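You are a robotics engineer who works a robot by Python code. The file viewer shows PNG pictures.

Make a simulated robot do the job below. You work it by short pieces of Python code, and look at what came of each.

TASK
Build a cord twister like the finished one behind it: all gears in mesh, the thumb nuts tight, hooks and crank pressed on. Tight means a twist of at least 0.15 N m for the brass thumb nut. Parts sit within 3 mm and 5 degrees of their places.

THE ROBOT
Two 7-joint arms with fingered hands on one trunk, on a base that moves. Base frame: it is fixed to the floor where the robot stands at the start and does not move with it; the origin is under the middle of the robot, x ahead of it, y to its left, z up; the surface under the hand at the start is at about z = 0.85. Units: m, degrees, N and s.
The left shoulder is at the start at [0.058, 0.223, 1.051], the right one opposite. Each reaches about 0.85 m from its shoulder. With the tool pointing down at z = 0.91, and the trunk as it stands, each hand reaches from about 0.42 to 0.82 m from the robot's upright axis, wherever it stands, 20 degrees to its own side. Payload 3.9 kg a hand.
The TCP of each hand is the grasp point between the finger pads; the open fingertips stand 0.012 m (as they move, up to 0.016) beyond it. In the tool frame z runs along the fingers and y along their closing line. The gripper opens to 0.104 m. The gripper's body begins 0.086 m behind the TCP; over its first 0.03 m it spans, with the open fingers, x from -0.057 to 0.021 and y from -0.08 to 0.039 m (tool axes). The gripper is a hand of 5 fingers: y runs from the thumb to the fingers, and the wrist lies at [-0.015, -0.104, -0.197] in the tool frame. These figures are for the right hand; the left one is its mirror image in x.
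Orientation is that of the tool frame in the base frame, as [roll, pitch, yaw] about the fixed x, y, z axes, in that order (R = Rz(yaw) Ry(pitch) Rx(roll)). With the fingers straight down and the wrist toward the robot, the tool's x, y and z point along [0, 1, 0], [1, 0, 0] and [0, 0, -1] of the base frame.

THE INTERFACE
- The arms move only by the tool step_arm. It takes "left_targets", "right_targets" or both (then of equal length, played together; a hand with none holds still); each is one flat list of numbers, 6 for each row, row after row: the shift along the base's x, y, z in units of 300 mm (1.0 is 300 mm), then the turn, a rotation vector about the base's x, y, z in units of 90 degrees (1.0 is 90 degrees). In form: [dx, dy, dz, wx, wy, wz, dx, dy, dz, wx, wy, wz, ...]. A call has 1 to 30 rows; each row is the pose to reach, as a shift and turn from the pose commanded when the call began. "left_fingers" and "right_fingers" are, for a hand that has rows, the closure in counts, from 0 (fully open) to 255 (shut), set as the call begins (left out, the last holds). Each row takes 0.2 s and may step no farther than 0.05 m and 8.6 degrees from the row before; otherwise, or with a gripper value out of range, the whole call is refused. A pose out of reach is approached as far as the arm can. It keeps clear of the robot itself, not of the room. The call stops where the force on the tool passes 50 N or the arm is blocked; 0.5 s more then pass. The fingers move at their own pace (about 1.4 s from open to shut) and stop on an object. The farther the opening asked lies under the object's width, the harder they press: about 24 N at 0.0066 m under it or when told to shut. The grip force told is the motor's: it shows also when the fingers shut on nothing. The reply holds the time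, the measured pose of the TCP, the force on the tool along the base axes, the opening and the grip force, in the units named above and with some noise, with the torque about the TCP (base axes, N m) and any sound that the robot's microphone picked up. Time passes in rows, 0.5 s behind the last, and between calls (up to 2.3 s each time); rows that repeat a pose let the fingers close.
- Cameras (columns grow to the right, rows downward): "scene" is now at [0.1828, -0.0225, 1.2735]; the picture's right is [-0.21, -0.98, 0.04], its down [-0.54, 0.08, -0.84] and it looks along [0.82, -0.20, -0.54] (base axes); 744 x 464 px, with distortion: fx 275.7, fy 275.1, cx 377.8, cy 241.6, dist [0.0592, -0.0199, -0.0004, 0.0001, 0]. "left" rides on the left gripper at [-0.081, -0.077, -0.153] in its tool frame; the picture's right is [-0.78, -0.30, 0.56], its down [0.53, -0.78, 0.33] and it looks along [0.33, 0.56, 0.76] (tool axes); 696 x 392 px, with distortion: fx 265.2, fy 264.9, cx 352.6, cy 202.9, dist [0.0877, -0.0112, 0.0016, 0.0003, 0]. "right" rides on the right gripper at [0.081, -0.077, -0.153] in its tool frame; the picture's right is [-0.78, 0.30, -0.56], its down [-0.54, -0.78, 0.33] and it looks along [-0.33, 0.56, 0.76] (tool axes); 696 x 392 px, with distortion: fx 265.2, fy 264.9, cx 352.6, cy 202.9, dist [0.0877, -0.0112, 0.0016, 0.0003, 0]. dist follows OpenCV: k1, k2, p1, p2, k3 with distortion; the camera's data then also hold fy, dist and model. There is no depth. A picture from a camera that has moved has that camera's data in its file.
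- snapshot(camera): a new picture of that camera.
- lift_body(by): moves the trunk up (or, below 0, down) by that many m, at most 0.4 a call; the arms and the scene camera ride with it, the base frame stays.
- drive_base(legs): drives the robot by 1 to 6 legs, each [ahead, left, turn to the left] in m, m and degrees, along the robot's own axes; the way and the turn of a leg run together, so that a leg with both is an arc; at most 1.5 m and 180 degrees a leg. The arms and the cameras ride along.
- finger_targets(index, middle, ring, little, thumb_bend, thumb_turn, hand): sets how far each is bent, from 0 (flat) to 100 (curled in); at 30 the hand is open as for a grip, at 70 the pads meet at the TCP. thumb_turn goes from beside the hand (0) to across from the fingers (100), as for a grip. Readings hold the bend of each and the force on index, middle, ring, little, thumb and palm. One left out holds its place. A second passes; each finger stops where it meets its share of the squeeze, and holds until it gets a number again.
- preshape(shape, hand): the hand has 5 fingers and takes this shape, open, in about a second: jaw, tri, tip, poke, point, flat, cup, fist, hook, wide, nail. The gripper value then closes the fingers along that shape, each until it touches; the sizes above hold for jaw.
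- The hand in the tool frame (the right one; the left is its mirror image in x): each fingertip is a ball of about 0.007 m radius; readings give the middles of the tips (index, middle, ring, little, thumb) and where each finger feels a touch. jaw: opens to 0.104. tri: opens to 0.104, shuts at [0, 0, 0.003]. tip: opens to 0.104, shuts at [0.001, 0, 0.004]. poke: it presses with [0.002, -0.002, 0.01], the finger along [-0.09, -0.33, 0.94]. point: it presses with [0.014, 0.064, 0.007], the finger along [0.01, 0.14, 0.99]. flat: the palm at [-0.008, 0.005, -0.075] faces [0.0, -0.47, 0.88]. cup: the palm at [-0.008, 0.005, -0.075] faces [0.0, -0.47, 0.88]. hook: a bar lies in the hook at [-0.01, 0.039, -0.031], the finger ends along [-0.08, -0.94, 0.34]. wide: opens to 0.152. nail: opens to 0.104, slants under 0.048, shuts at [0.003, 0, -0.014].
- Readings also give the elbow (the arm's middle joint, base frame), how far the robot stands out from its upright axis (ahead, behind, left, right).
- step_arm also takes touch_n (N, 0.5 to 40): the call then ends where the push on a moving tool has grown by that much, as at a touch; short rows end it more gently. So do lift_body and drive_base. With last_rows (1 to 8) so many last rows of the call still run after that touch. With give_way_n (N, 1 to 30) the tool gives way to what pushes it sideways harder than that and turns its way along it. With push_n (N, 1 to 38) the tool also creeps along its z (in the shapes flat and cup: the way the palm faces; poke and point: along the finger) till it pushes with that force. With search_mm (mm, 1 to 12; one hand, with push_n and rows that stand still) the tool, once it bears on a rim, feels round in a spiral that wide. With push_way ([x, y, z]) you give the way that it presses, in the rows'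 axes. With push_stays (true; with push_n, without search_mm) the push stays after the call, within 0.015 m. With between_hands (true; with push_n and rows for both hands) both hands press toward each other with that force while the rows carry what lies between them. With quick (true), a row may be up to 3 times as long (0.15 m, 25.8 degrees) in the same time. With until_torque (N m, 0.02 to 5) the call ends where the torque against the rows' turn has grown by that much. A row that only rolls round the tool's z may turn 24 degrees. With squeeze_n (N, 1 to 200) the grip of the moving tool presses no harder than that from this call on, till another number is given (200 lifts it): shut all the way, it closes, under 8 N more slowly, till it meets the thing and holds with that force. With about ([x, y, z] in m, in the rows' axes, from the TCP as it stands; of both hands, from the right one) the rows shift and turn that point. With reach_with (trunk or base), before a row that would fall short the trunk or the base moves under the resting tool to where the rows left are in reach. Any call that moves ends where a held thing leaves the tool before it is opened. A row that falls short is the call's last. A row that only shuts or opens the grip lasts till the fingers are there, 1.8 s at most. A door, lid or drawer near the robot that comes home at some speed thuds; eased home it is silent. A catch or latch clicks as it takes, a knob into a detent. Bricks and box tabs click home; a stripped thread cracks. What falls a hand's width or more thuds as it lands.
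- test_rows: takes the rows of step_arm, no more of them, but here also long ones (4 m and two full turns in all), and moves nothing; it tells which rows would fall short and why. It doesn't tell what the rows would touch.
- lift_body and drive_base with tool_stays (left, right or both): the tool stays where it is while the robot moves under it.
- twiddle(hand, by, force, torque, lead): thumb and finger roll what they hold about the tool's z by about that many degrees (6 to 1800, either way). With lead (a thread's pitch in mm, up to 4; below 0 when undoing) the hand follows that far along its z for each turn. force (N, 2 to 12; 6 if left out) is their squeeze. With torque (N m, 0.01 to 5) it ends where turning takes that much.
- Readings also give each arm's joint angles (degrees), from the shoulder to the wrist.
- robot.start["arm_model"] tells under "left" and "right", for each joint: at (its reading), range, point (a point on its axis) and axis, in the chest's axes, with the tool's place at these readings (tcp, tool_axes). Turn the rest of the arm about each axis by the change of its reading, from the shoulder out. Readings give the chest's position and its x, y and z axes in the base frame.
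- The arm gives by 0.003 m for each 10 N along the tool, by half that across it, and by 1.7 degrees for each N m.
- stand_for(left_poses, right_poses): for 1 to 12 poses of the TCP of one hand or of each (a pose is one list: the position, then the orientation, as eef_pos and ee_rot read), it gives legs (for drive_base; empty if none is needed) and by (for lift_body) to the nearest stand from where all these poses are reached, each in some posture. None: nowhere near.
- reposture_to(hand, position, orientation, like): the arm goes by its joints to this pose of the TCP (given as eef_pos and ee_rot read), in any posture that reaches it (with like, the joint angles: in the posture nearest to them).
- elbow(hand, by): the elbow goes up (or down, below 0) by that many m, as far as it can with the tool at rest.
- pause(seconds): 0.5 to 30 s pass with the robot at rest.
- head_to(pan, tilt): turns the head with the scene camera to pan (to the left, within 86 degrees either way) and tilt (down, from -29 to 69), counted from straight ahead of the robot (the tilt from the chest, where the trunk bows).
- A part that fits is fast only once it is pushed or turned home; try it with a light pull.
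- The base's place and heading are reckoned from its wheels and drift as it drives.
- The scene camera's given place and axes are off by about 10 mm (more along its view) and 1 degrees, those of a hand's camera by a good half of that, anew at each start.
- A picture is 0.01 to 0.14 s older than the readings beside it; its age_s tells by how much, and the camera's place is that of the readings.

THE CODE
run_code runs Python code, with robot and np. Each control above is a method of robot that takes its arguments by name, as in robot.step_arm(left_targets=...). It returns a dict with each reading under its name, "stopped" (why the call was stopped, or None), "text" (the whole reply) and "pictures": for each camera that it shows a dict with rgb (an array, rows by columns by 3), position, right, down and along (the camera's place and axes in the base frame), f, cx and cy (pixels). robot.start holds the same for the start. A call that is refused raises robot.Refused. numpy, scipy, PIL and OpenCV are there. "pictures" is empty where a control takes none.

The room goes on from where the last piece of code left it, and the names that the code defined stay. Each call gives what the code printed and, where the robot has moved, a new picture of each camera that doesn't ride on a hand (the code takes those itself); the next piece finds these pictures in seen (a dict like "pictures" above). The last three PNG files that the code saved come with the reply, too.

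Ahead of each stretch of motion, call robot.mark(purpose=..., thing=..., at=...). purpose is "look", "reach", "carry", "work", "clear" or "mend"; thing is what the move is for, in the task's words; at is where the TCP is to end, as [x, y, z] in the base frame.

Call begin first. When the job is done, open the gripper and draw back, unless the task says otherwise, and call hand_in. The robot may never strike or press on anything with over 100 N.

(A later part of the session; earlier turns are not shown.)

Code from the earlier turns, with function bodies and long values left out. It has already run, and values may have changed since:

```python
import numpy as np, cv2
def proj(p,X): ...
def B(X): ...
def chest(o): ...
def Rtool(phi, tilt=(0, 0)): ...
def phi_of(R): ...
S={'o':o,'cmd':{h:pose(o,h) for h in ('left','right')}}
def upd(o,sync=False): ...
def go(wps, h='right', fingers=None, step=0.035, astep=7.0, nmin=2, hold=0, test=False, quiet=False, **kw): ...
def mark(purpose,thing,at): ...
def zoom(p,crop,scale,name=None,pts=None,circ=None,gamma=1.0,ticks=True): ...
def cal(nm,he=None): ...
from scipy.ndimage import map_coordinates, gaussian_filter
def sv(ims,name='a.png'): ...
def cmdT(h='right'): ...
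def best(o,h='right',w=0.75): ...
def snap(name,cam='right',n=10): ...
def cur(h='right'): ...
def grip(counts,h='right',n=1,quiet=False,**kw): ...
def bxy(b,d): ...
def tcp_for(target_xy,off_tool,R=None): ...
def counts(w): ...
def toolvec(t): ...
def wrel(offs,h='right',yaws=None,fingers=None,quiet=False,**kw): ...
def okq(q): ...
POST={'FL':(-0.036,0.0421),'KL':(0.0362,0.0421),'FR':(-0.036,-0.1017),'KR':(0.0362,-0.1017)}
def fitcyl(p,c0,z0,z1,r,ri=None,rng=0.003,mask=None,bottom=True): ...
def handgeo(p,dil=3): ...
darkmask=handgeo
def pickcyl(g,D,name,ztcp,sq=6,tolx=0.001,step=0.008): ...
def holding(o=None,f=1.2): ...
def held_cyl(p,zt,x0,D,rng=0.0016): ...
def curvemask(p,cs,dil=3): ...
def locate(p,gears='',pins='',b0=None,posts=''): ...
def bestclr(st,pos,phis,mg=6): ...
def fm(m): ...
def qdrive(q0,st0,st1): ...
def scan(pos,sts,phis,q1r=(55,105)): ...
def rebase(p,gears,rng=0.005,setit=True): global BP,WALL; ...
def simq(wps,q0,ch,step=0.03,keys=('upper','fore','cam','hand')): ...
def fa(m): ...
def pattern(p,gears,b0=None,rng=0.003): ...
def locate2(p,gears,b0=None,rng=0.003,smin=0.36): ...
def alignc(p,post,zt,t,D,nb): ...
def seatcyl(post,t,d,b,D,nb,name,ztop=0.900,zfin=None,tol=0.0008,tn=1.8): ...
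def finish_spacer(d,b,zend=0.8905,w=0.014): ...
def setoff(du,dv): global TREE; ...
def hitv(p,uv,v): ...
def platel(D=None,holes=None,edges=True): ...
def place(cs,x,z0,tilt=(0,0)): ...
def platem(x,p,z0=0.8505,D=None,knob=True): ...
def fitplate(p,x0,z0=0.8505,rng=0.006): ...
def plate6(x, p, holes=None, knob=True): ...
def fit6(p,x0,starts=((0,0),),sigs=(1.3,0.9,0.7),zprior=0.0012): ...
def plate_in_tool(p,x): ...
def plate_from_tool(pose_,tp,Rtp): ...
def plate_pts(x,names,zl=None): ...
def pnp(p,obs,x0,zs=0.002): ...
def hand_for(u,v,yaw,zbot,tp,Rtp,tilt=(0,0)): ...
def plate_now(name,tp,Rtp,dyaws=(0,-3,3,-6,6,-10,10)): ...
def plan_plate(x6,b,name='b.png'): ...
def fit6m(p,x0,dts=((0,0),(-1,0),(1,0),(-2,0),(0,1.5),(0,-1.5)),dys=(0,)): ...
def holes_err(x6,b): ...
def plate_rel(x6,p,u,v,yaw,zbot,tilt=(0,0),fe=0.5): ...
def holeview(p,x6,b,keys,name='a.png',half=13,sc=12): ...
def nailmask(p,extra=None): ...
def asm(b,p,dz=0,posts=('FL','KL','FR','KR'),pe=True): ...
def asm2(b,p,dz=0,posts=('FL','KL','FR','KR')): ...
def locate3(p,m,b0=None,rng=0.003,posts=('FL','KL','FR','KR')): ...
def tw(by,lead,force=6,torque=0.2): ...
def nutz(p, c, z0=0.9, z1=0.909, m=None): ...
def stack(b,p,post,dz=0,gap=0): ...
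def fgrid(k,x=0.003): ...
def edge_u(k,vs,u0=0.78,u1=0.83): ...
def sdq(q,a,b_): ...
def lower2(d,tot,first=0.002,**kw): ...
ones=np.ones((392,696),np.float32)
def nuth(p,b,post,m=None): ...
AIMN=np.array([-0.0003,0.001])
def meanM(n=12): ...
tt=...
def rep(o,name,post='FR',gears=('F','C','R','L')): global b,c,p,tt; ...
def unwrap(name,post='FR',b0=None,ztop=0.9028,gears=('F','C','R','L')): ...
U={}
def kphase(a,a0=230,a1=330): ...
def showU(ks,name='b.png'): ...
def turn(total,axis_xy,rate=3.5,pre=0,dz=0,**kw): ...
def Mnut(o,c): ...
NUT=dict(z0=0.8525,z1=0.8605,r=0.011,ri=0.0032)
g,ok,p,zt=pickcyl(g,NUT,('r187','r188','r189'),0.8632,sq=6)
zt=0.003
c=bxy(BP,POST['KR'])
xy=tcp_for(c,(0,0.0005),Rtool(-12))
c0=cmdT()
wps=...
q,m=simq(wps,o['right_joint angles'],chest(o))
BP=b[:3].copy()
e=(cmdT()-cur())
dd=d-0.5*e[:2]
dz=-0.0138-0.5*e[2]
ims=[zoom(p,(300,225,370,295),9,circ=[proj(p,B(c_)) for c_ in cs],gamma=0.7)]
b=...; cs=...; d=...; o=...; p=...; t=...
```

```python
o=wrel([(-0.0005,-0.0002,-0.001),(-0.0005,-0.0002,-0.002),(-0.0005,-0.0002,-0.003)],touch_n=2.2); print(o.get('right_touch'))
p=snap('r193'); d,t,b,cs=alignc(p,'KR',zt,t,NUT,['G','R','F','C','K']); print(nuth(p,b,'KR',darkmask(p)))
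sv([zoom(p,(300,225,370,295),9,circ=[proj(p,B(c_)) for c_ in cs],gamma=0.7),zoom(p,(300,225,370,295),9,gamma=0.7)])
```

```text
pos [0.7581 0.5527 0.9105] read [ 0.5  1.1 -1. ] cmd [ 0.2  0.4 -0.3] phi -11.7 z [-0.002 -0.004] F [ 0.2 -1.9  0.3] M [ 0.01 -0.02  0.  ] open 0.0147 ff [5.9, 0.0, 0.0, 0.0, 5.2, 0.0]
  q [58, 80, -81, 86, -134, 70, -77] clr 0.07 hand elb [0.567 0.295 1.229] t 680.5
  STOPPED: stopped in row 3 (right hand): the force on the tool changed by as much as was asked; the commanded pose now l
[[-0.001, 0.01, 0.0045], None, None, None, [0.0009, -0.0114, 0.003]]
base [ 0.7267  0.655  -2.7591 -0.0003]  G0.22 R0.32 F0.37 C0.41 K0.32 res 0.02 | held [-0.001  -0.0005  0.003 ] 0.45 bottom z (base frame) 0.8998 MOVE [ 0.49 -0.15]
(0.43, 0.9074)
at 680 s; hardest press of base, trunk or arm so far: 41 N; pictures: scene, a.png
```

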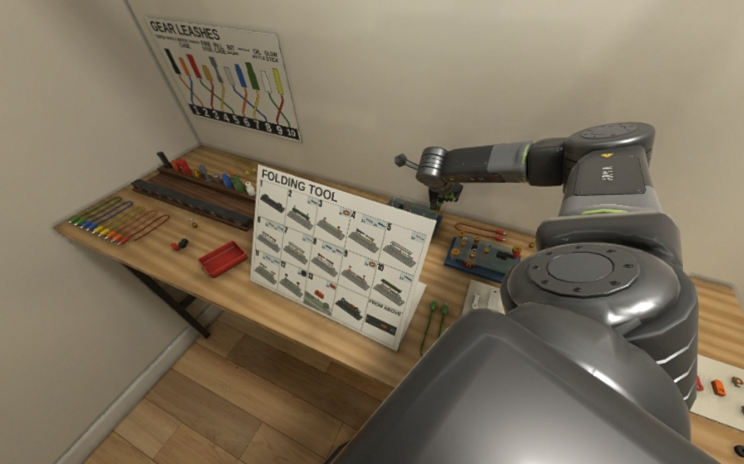

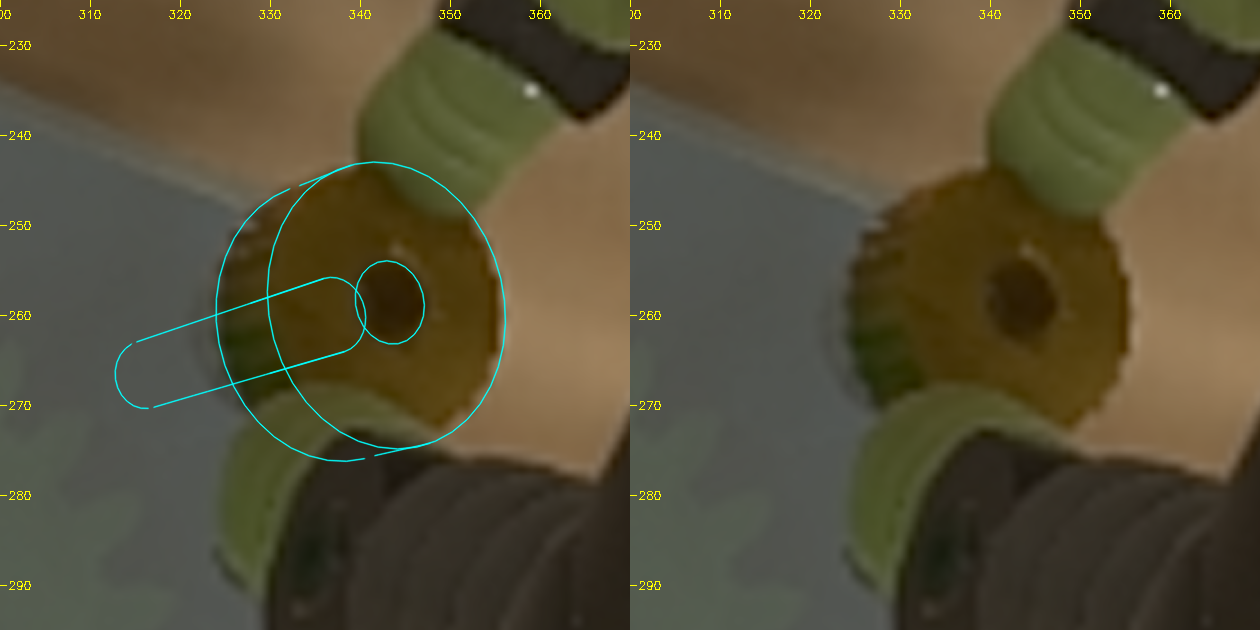

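```python
mark('work','thumb nut',cur()-[0,0,0.0035])
GK=('G','R','F','C','K')
o=tw(1260,1.0,force=6,torque=None)
rep(o,'r194','KR',GK); print(nuth(p,b,'KR',darkmask(p))); U['r194']=unwrap('r194','KR',gears=GK); print(kphase(U['r194'][0],250,340))
```

```text
pos [0.7585 0.5534 0.9072] read [-0.3  0.4 -1.2] cmd [-0.1  0.1 -0.4] phi -11.8 z [-0.002 -0.002] F [0.3 0.6 0.7] M [-0.01  0.01  0.01] open 0.0207 ff [0.1, 0.1, 0.0, 0.1, 0.0, 0.0]
  q [58, 79, -81, 85, -134, 70, -77] clr 0.069 hand elb [0.567 0.297 1.228] t 737.8
{'stopped': None, 'fingers rolled': 1263.0, 'strokes': 29}
 [0.0064, 0.0179, 0.0042] [-0.0058, -0.0194, 0.003]
tips [[6.4, 17.9, 4.2], [-8.3, -4.0, -51.4], [-5.8, -19.4, 3.0]] touch [] grasp 0.2
[ 0.7274  0.6546 -2.8029 -0.0004]  G0.22 R0.32 F0.37 C0.41 K0.32 res 0.03 nut top in tool [-2.1  0.5  4.7]
(0.55, 0.9038)
(14.5, 4.72)
at 738 s; hardest press of base, trunk or arm so far: 41 N; pictures: scene, a.png
```

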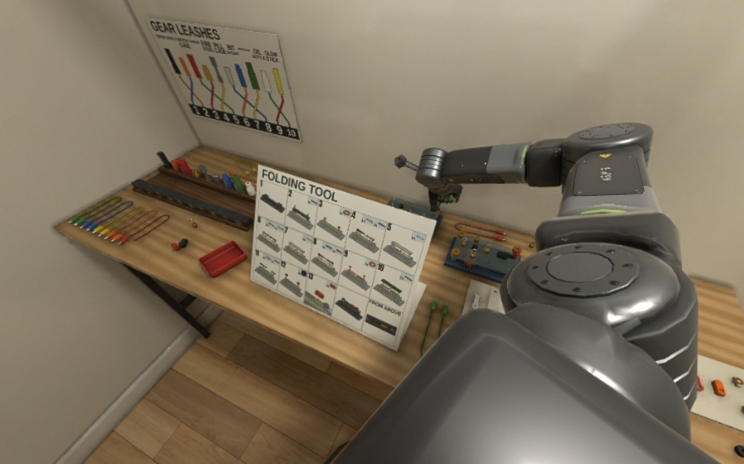

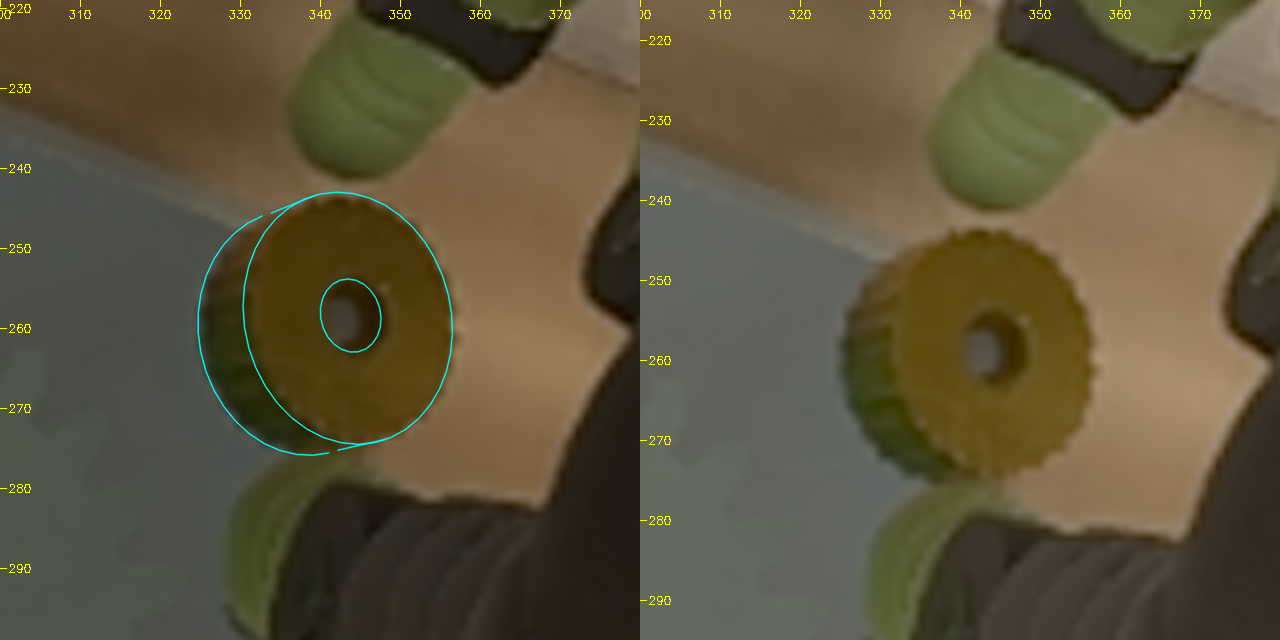

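```python
mark('work','thumb nut',cur()-[0,0,0.001])
o=tw(360,1.0,force=9,torque=None); print(o['text'].split('head pan')[1])
rep(o,'r195','KR',GK); print(nuth(p,b,'KR',darkmask(p))); U['r195']=unwrap('r195','KR',gears=GK); print(kphase(U['r195'][0],250,340))
```

```text
pos [0.7593 0.5518 0.9055] read [ 0.4  1.2 -0.1] cmd [ 0.1  0.4 -0. ] phi -41.1 z [-0.007 -0.005] F [ 0.1 -0.2 -0.1] M [ 0.01  0.01 -0.03] open 0.0241 ff [0.0, 0.0, 0.0, 0.1, 0.1, 0.0]
  q [52, 70, -67, 73, -132, 90, -62] clr 0.035 wall elb [0.564 0.34  1.19 ] t 773.2
{'stopped': None, 'fingers rolled': 360.0, 'strokes': 9}
 [0.0006, 0.0191, 0.0037] [0.0003, -0.02, 0.0031]
, tilt: [-45.0, 48.0]
hardest press of base, trunk or arm so far: 41 N
stops so far: 1
fingers rolled: 360.0
strokes: 9
tips [[0.6, 19.1, 3.7], [-8.7, -2.4, -47.7], [0.3, -20.0, 3.1]] touch [] grasp 0.1
[ 0.7262  0.6551 -2.789  -0.0002]  G0.19 R0.26 F0.00 C0.23 K0.38 res 0.04 nut top in tool [-1.3 -1.4  2.9]
(0.55, 0.9024)
(11.8, 3.9)
at 773 s; hardest press of base, trunk or arm so far: 41 N; pictures: scene, a.png
```

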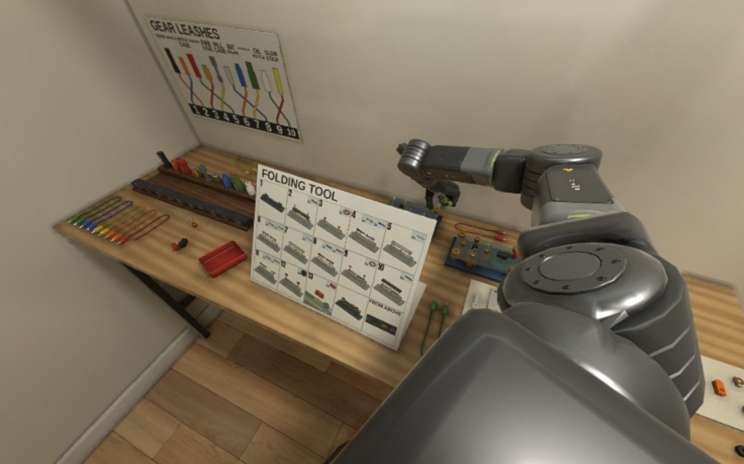

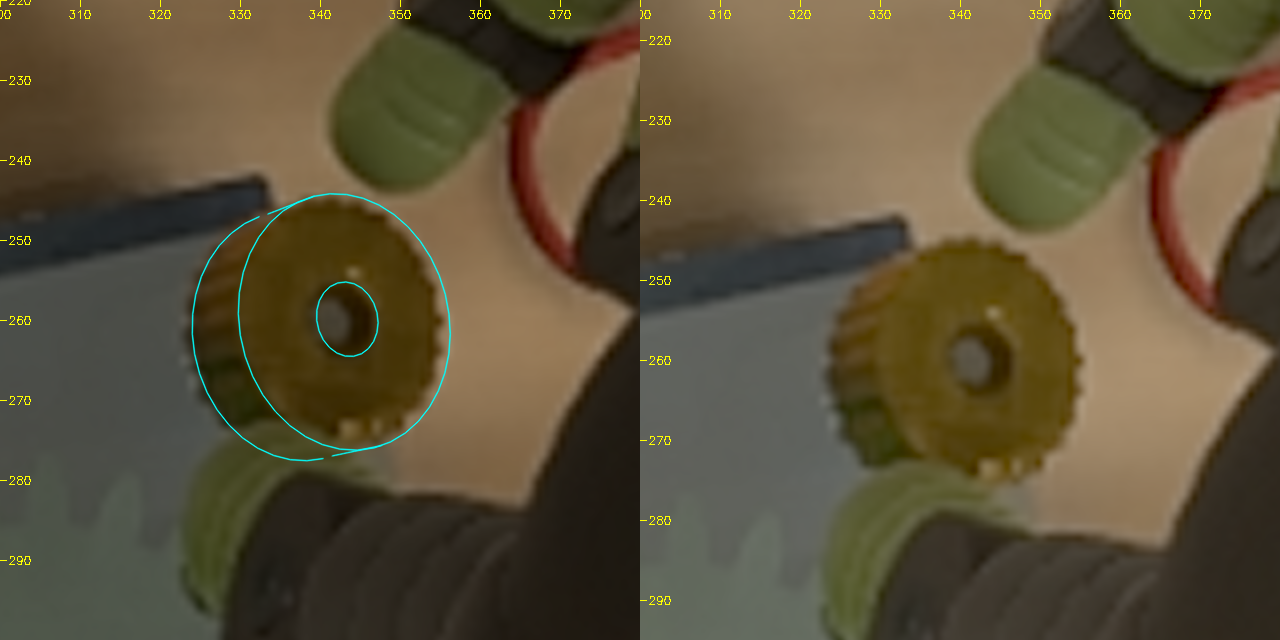

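```python
BP=np.array([0.727,0.6547,-2.79]); c=bxy(b,POST['KR'])
xy=tcp_for(c+[0.0003,-0.0005],(0.0002,-0.0005),Rtool(10)); dd=np.r_[xy-cur()[:2],-0.0007]; ph=phi_of(p['pose'][1]); n=7
mark('reach','thumb nut',cur()+dd)
o=wrel([dd*min(1,(i+1)/4) for i in range(n)],yaws=[(10-ph)*(i+1)/n for i in range(n)],fingers=counts(0.029),squeeze_n=6)
rep(o,'r196','KR',GK); U['r196']=unwrap('r196','KR',gears=GK); print(nuth(p,b,'KR',darkmask(p)),kphase(U['r196'][0],250,340))
```

```text
pos [0.7588 0.552  0.906 ] read [ 1.3  1.6 -0.9] cmd [-0.4 -0.4 -1.2] phi 9.7 z [ 0.001 -0.004] F [ 0.3 -0.3 -0.1] M [-0.06 -0.02  0.02] open 0.0276 ff [0.0, 0.0, 0.1, 0.1, 0.0, 0.1]
  q [44, 85, -70, 89, -136, 54, -94] clr 0.066 hand elb [0.562 0.265 1.237] t 775.0
tips [[-0.5, 21.0, 3.9], [-9.3, -3.9, -47.2], [0.1, -22.0, 2.5]] touch [] grasp 0.1
[ 0.7261  0.6552 -2.2772 -0.0008]  G0.22 R0.30 F0.38 C0.37 K0.31 res 0.09 nut top in tool [ 0.2 -0.5  3.9]
(0.54, 0.9036) (13.0, 2.71)
at 775 s; hardest press of base, trunk or arm so far: 41 N; pictures: scene, a.png
```

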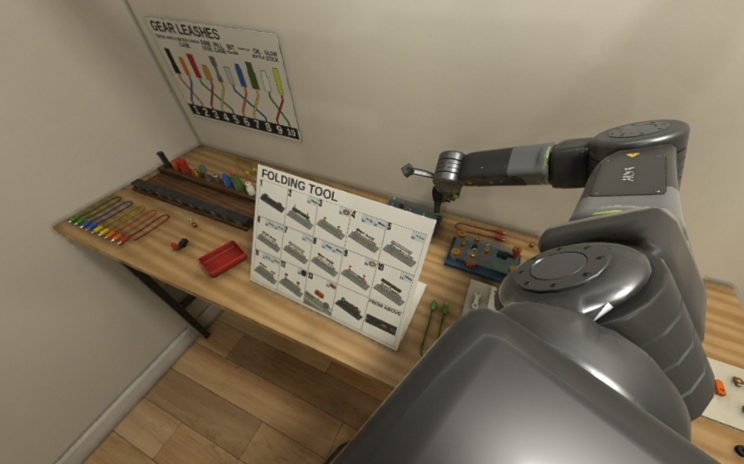

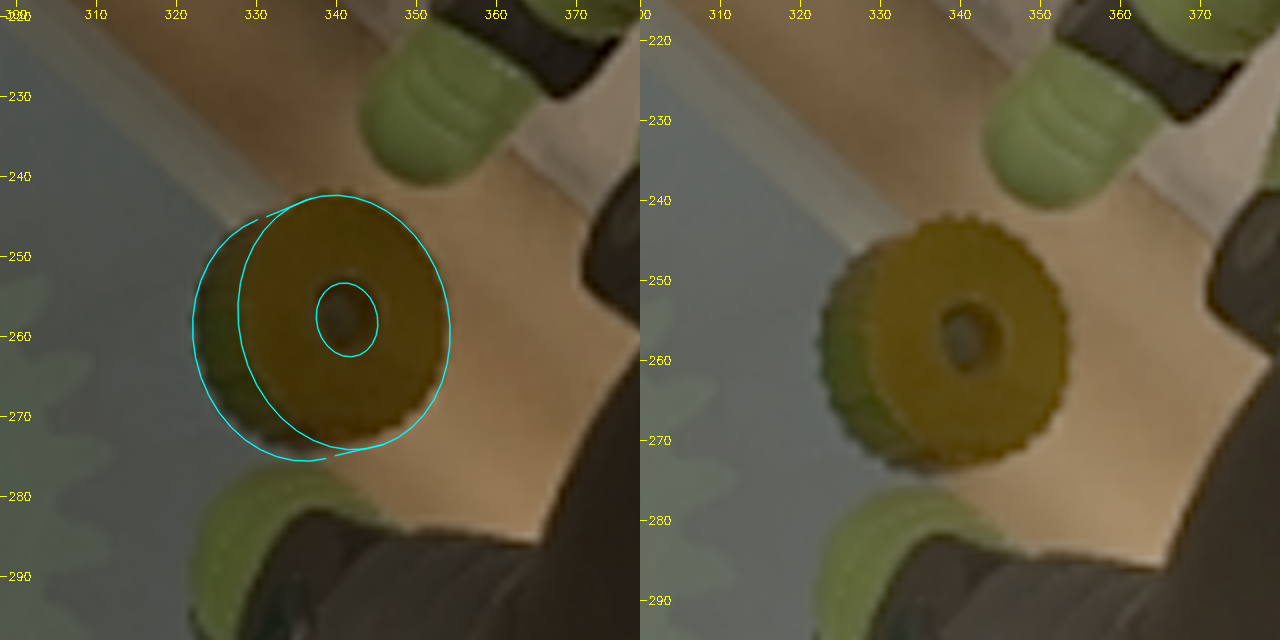

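```python
mark('work','thumb nut',cur())
o=wrel([(0,0,-0.0006)]*2,quiet=True)
o=grip(255,squeeze_n=6); print(o['right_fingertips'][0],o['right_fingertips'][4],o.get('right_touch'))
c=bxy(b,POST['KR'])
if holding():
    o=turn(-52.5,c,pre=1,fingers=counts(0.009),squeeze_n=14,until_torque=0.2); print(o['stopped'],Mnut(o,c))
rep(o,'r197','KR',GK); U['r197']=unwrap('r197','KR',gears=GK); print(kphase(U['r197'][0],200,280)); showU(['r194','r195','r196','r197'])
```

```text
pos [0.7587 0.5511 0.905 ] read [0.8 1.3 0. ] cmd [-0.4  0.5 -0.8] phi 9.5 z [ 0.001 -0.004] F [ 0.2 -0.1 -1.1] M [-0.02  0.04 -0.04] open 0.0157 ff [6.3, 0.0, 0.1, 0.0, 5.4, 0.0]
  q [44, 85, -71, 89, -136, 54, -93] clr 0.064 hand elb [0.562 0.266 1.237] t 776.8
[-0.0002, 0.0141, 0.0036] [-0.0001, -0.0171, 0.0032] [[-0.0006, 0.0102, 0.0041], None, None, None, [0.001, -0.0108, 0.0026]]
pos [0.7558 0.5464 0.9053] read [ 0.9  1.1 -1.1] cmd [ 1.5  5.2 -1.1] phi -43.1 z [-0.008 -0.012] F [-3.4 -8.6  0.5] M [-0.02  0.04  0.  ] open 0.0102 ff [8.0, 0.0, 0.1, 0.0, 7.8, 0.1]
  q [50, 69, -65, 73, -132, 92, -61] clr 0.035 wall elb [0.563 0.338 1.188] t 780.9
None 0.002
tips [[0.7, 10.4, 3.9], [-8.8, -1.7, -57.1], [-6.3, -6.5, 0.3]] touch [[3.2, 7.3, 4.1], None, None, None, [-1.1, -5.6, 2.9]] grasp 5.4
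[ 0.7276  0.6562 -2.7417  0.    ]  G0.22 R0.26 F0.00 C0.20 K0.37 res 0.02 nut top in tool [ 6.8 -2.2  2.4]
(12.4, 1.69)
at 781 s; hardest press of base, trunk or arm so far: 41 N; pictures: scene, a.png, b.png
```

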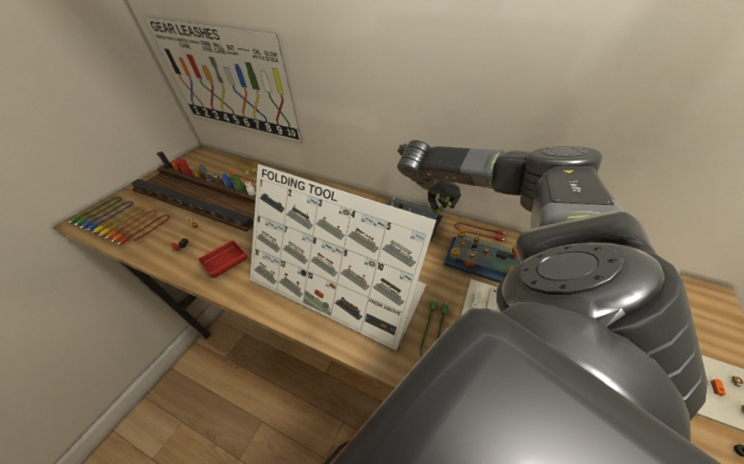

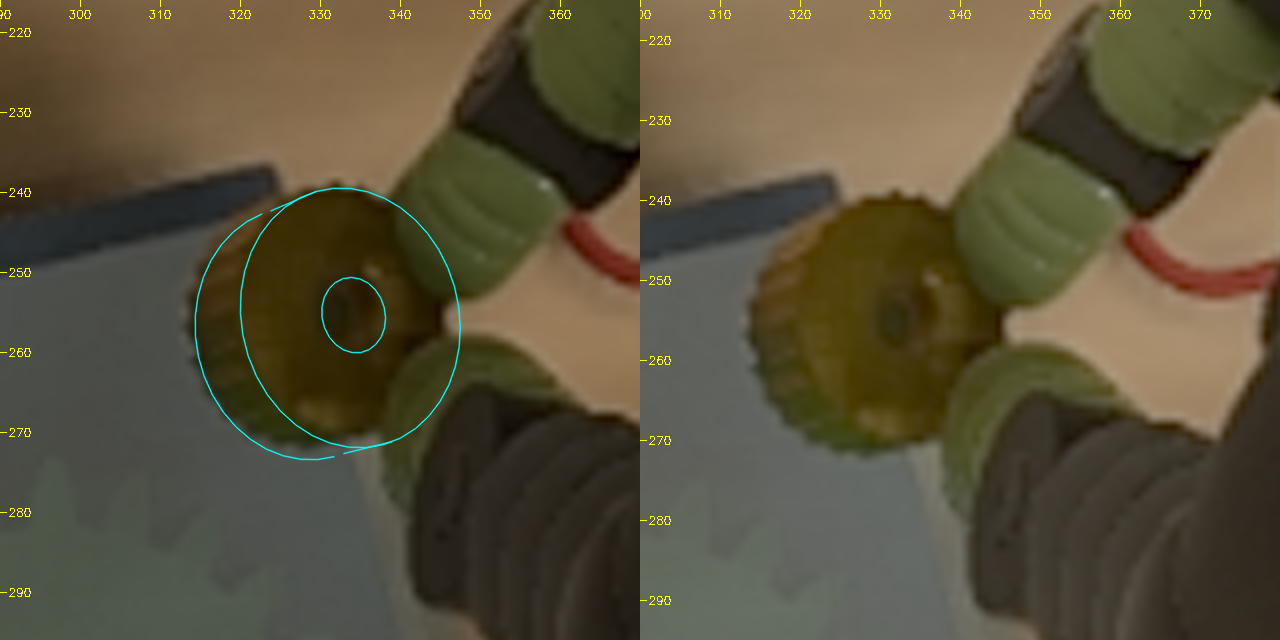

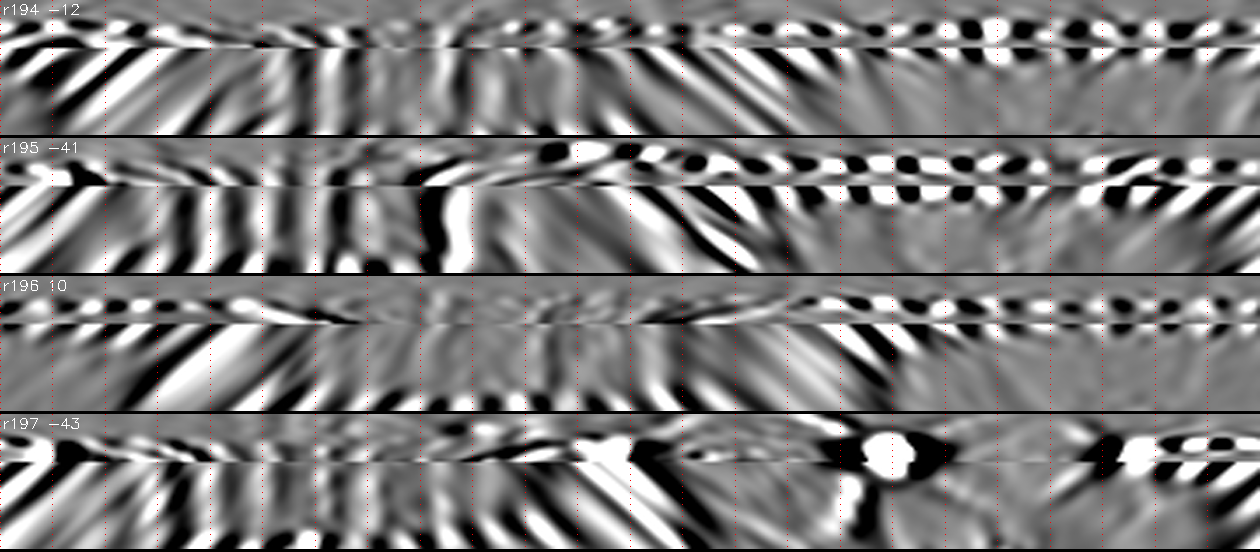

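```python
def unwrap2(name,g0,zt_,yaw,rng=0.004):
    q=cal(name); g,s=fitcyl(q,g0,zt_-0.008,zt_,0.011,0.0032,rng=rng,mask=ones)
    A=np.radians(np.arange(0,360,1.0)+yaw); rows=[]
    for r,z in [(r,0) for r in np.arange(0.008,0.0125,0.0003)]+[(0.0108,-z) for z in np.arange(0,0.0085,0.0003)]:
        uv=proj(q,B(np.c_[g[0]+r*np.cos(A),g[1]+r*np.sin(A),np.full(360,zt_+z)])); rows.append(map_coordinates(q['f32'].mean(2),[uv[:,1],uv[:,0]],order=3))
    return np.array(rows),0,0,g
U['FL148']=unwrap2('r148',(0.6945,0.6925),0.9025,1.6)
U['FL149']=unwrap2('r149',(0.6945,0.6925),0.9025,1.6)
U['FL161']=unwrap2('r161',bxy([0.7285,0.655,-2.76],POST['FL']),0.902,-2.76)
U['fin159']=unwrap2('r159',(0.687,0.459),0.9028,-0.5,0.006)
U['fin160']=unwrap2('r160',(0.687,0.459),0.9028,1,0.006)
U['fin13']=unwrap2('r13',(0.686,0.442),0.9028,-0.5)
U['fin13b']=unwrap2('r13',(0.614,0.4425),0.9028,-0.5)
showU(['FL148','FL149','FL161','r180','r195','fin159','fin160','fin13','fin13b'])
```

```text
at 781 s; hardest press of base, trunk or arm so far: 41 N; pictures: b.png
```

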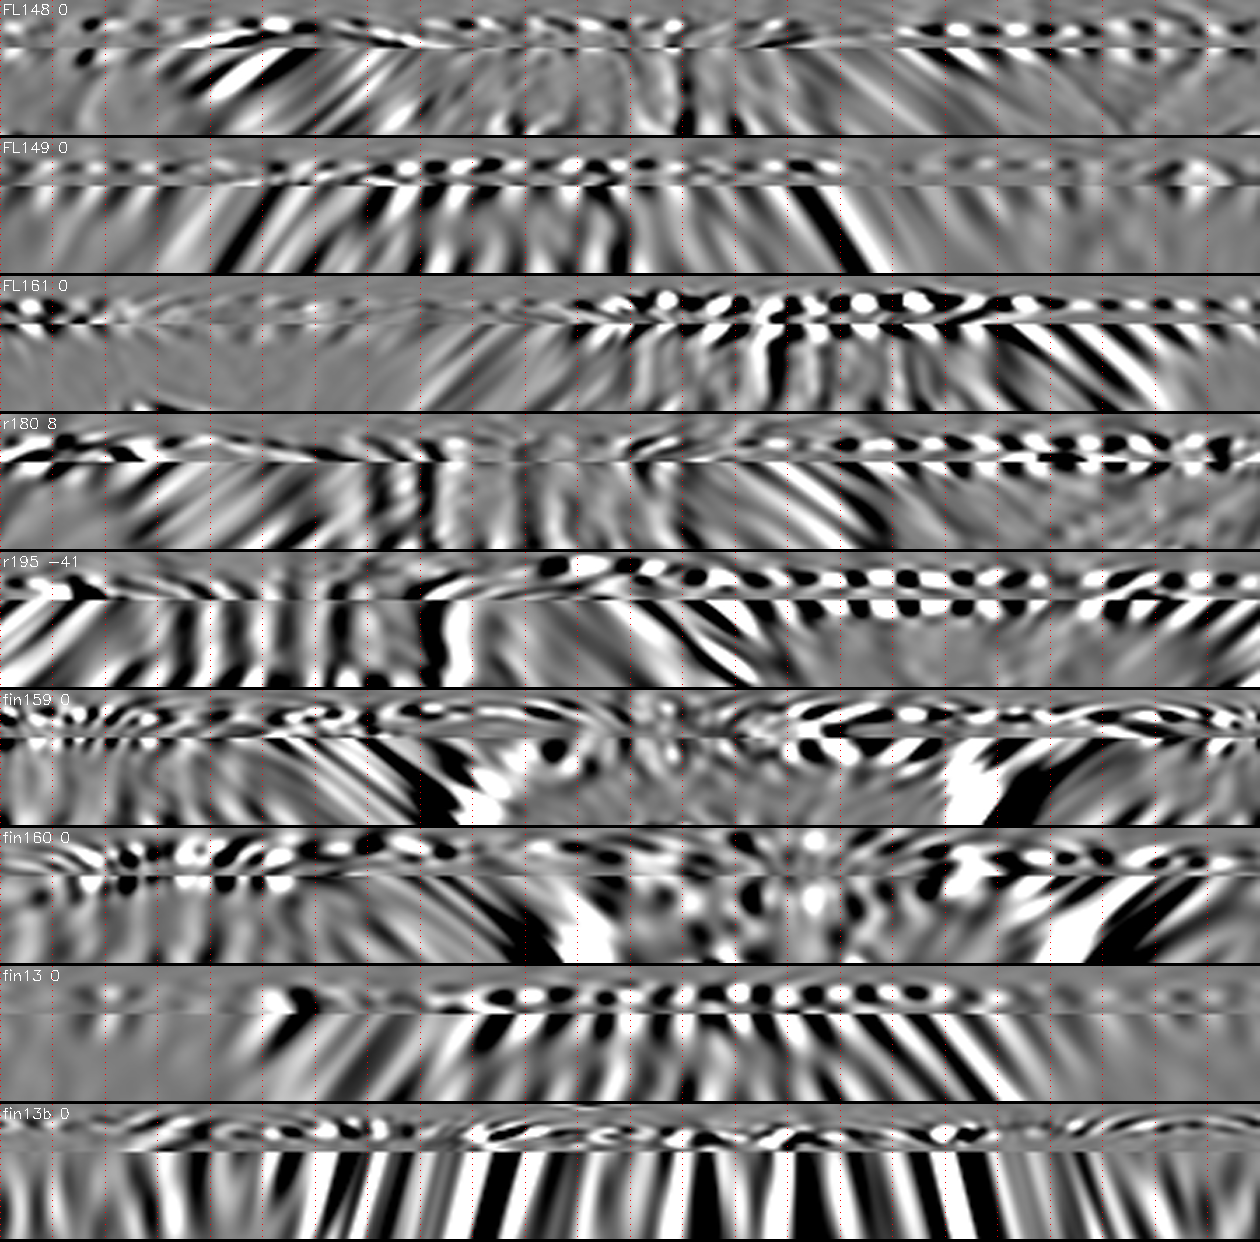

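```python
BP=np.array([0.7268,0.6548,-2.75]); c=bxy(BP,POST['KR'])
mark('mend','thumb nut',[c[0]-0.015,c[1],0.925])
o=wrel([(0,-0.002,0),(0,-0.002,0.001),(-0.003,-0.002,0.011),(-0.012,0,0.02),(-0.016,0,0.021)],yaws=[0,0,3,10,17],fingers=counts(0.029),squeeze_n=6)
o=upd(robot.preshape(shape='tri',hand='right')); S['cmd']['right']=best(o,'right',0.5)
xy=tcp_for(c,AIMN,Rtool(8)); mark('reach','thumb nut',[*xy,0.906])
o=go([((xy[0]-0.014,xy[1],0.925),-12),((xy[0]-0.006,xy[1],0.923),3),((*xy,0.917),8)],fingers=counts(0.030),step=0.006,astep=5)
rep(o,'r198','KR',GK); U['r198']=unwrap('r198','KR',gears=GK); print(nuth(p,b,'KR',darkmask(p)),kphase(U['r198'][0],250,340))
```

```text
pos [0.7408 0.551  0.9244] read [ 0.6  2.1 -0.9] cmd [0.5 0.7 0.7] phi -25.8 z [-0.006 -0.005] F [-0.2 -0.7 -0.2] M [-0.02 -0.02 -0.01] open 0.029 ff [0.0, 0.0, 0.0, 0.1, 0.0, 0.0]
  q [49, 77, -66, 87, -134, 86, -69] clr 0.063 fing elb [0.566 0.303 1.212] t 782.4
pos [0.757  0.5499 0.9187] read [ 0.1  1.4 -0.9] cmd [ 0.1  1.7 -1.7] phi 8.0 z [0.006 0.   ] F [-0.3  0.2 -0.4] M [ 0.01 -0.01  0.01] open 0.031 ff [0.0, 0.0, 0.1, 0.0, 0.0, 0.0]
  q [44, 86, -68, 91, -135, 57, -92] clr 0.071 hand elb [0.562 0.261 1.242] t 785.4
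tips [[8.3, 21.4, 3.9], [-8.7, 22.2, 2.7], [-0.5, -22.8, 3.0]] touch [] grasp 0.1
[ 0.7287  0.6545 -2.3918 -0.001 ]  G0.22 R0.30 F0.36 C0.36 K0.30 res 0.08 nut top in tool [ 0.9  3.7 17. ]
(0.58, 0.903) (12.0, 2.17)
at 785 s; hardest press of base, trunk or arm so far: 41 N; pictures: scene, a.png
```

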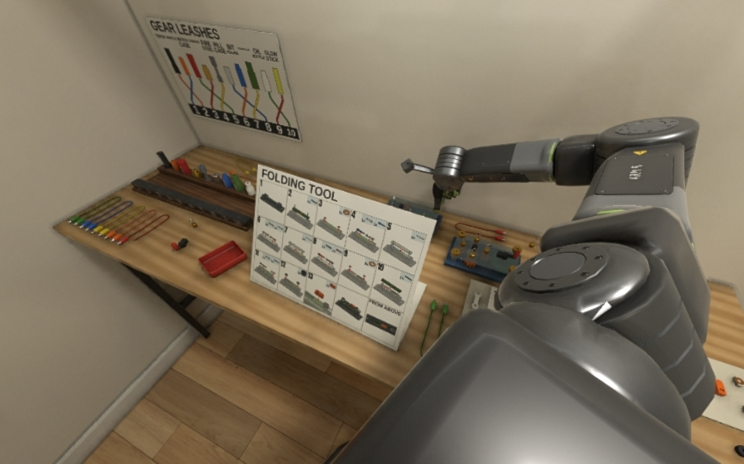

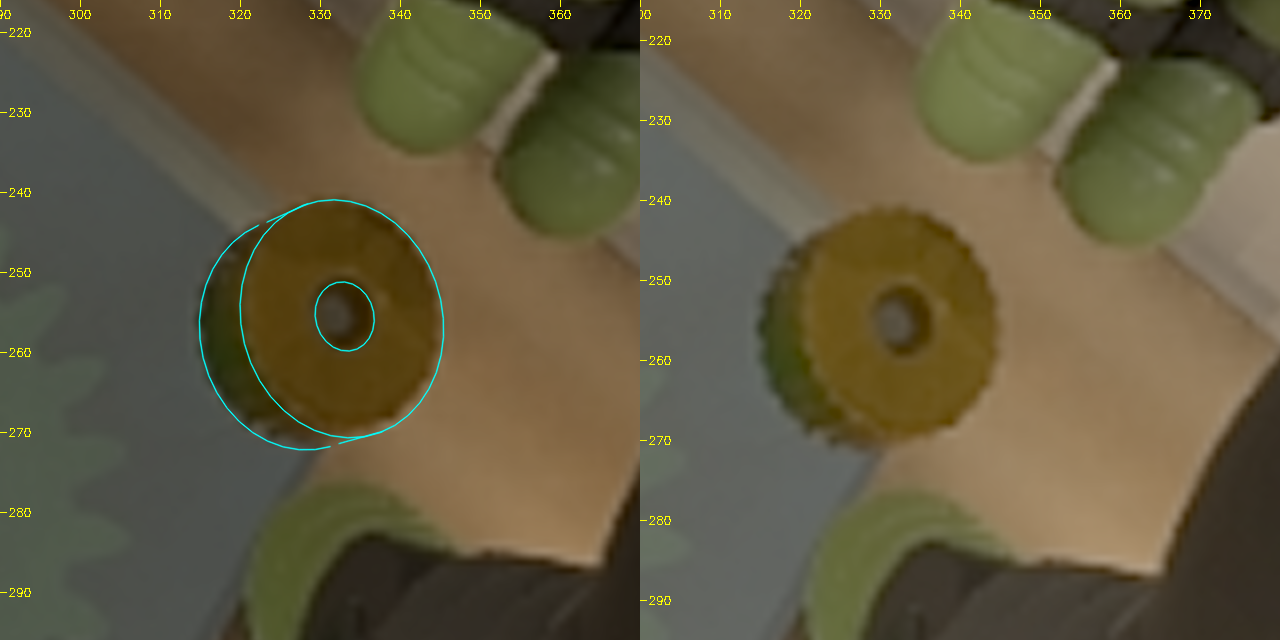

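```python
AIMN=np.array([-0.0003,0.0007])
d=toolvec([tt[0]-AIMN[0],tt[1]-AIMN[1],0]); e=cmdT()-cur(); dd=d-0.4*e; dz=-(tt[2]-0.003)-0.4*e[2]
o=wrel([(dd[0]*0.8,dd[1]*0.8,dz*0.35),(dd[0],dd[1],dz*0.8),(dd[0],dd[1],dz)])
rep(o,'r199','KR',GK)
if np.hypot(*(tt[:2]-AIMN))<0.0018 and abs(tt[2]-0.003)<0.0012:
    o=grip(255,squeeze_n=6); rep(o,'r200','KR',GK)
```

```text
pos [0.7595 0.5514 0.9065] read [0.5 0.4 0.1] cmd [ 0.2  1.2 -2.8] phi 8.0 z [0.002 0.002] F [-0.7 -0.3 -0.6] M [-0.03  0.   -0.02] open 0.031 ff [0.0, 0.1, 0.0, 0.1, 0.0, 0.0]
  q [43, 85, -69, 89, -136, 55, -92] clr 0.066 hand elb [0.563 0.266 1.236] t 786.4
tips [[8.3, 21.4, 3.9], [-8.7, 22.2, 2.7], [-0.5, -22.8, 3.0]] touch [] grasp 0.0
[ 0.7284  0.6552 -2.4933 -0.0008]  G0.22 R0.30 F0.38 C0.36 K0.30 res 0.07 nut top in tool [0.6 0.7 4.5]
at 786 s; hardest press of base, trunk or arm so far: 41 N; pictures: scene, a.png
```

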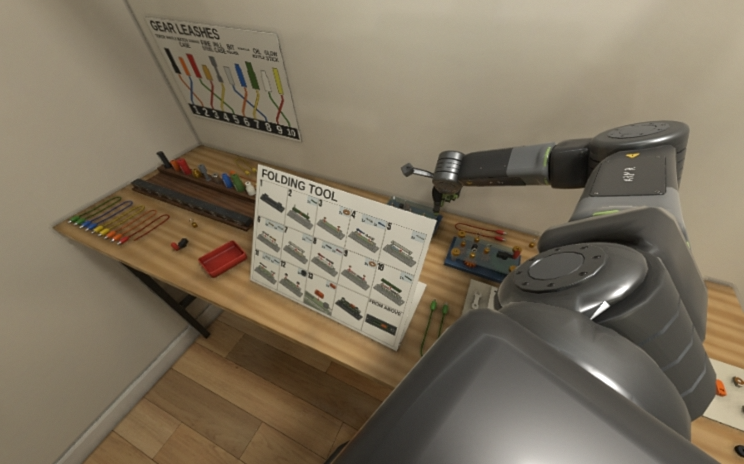

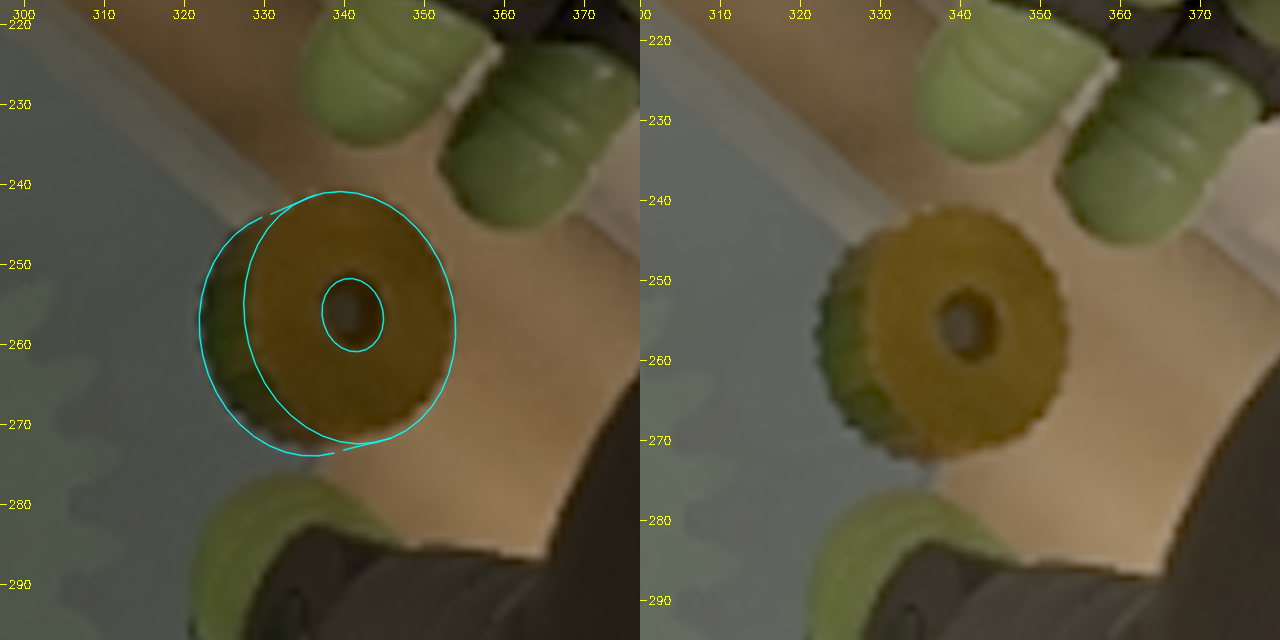

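```python
o=wrel([(0,0.0004,-0.0014)]*2,fingers=counts(0.022),squeeze_n=6,quiet=True)
o=grip(255,squeeze_n=6); rep(o,'r200','KR',GK)
```

```text
pos [0.7597 0.5515 0.9044] read [ 0.9  1.  -0.4] cmd [ 0.1  1.5 -2.1] phi 7.9 z [0.003 0.002] F [ 1.2 -1.   0.2] M [-0.   -0.03 -0.03] open 0.0143 ff [1.9, 1.1, 0.0, 0.1, 2.1, 0.0]
  q [43, 85, -69, 89, -136, 55, -92] clr 0.064 hand elb [0.563 0.266 1.235] t 788.5
tips [[8.9, 15.3, 4.3], [-8.5, 12.5, 3.8], [-0.4, -16.1, 2.8]] touch [[7.2, 9.5, 4.4], [-6.3, 8.2, 3.5], None, None, [2.0, -10.5, 3.0]] grasp 4.8
[ 0.7285  0.6549 -2.4949 -0.0009]  G0.22 R0.30 F0.38 C0.36 K0.30 res 0.06 nut top in tool [0.1 0.6 2.4]
at 788 s; hardest press of base, trunk or arm so far: 41 N; pictures: scene, a.png
```

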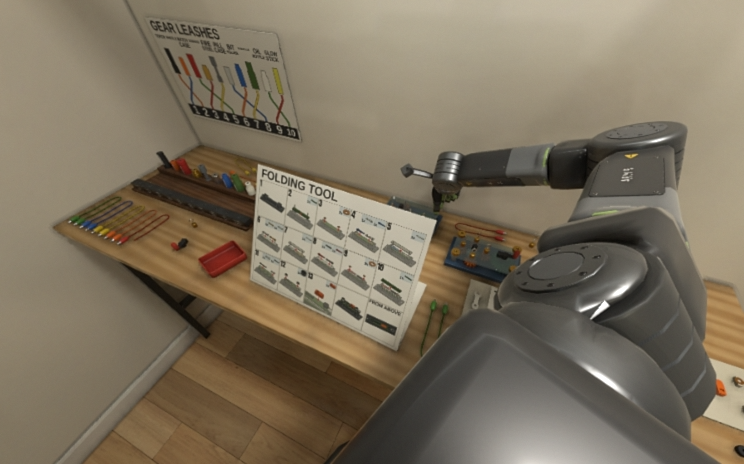

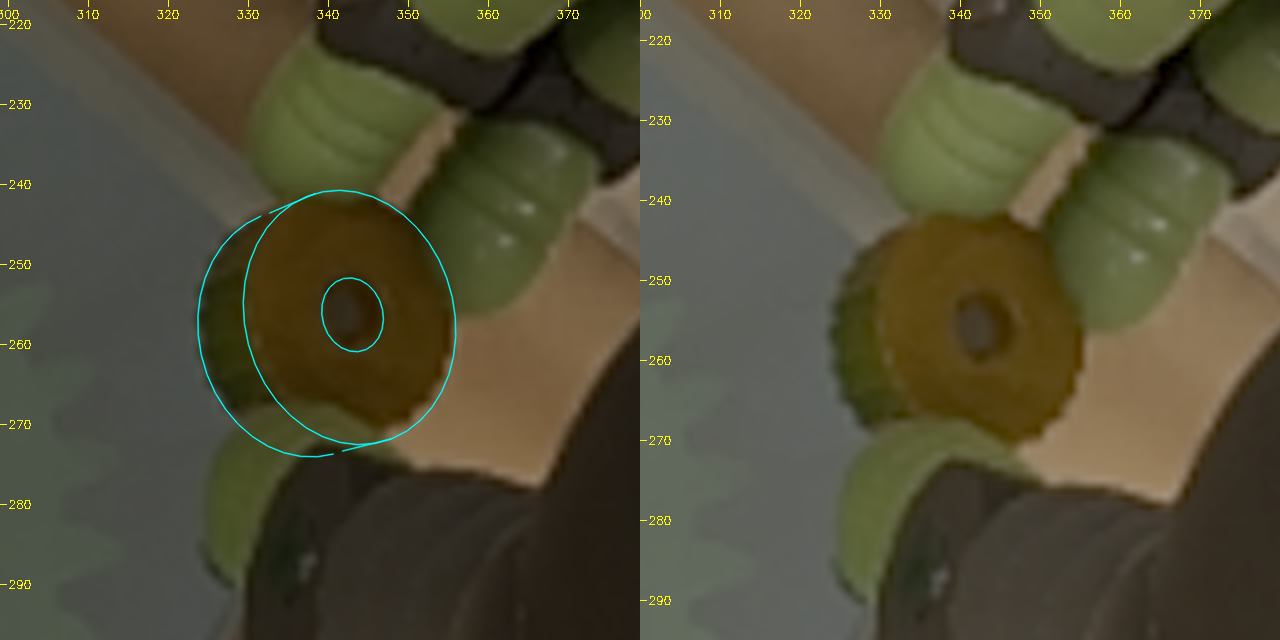

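```python
mark('work','thumb nut',cur()); c=bxy(b,POST['KR'])
o=turn(-28,c,pre=2,fingers=counts(0.004),squeeze_n=14,until_torque=0.2); print(o['stopped'],Mnut(o,c))
rep(o,'r201','KR',GK); U['r201']=unwrap('r201','KR',gears=GK); showU(['r195','r198','r201'])
```

```text
pos [0.7593 0.5533 0.9034] read [0.7 0.7 0.2] cmd [ 0.5 -0.  -1.1] phi -19.6 z [-0.003  0.002] F [0.  0.9 1.2] M [0.01 0.03 0.13] open 0.0126 ff [8.3, 7.5, 0.1, 0.1, 11.9, 0.0]
  q [46, 76, -66, 83, -135, 77, -74] clr 0.068 hand elb [0.565 0.304 1.205] t 791.3
None 0.129
tips [[9.0, 11.6, 2.9], [-10.1, 11.9, 3.0], [1.4, -13.5, 3.0]] touch [[5.6, 8.7, 2.9], [-5.8, 9.0, 4.8], None, None, [0.9, -8.4, 3.4]] grasp 13.9
[ 0.7278  0.655  -2.5532 -0.0004]  G0.22 R0.31 F0.23 C0.46 K0.31 res 0.06 nut top in tool [-1.4  0.7  0.9]
at 791 s; hardest press of base, trunk or arm so far: 41 N; pictures: scene, a.png, b.png
```

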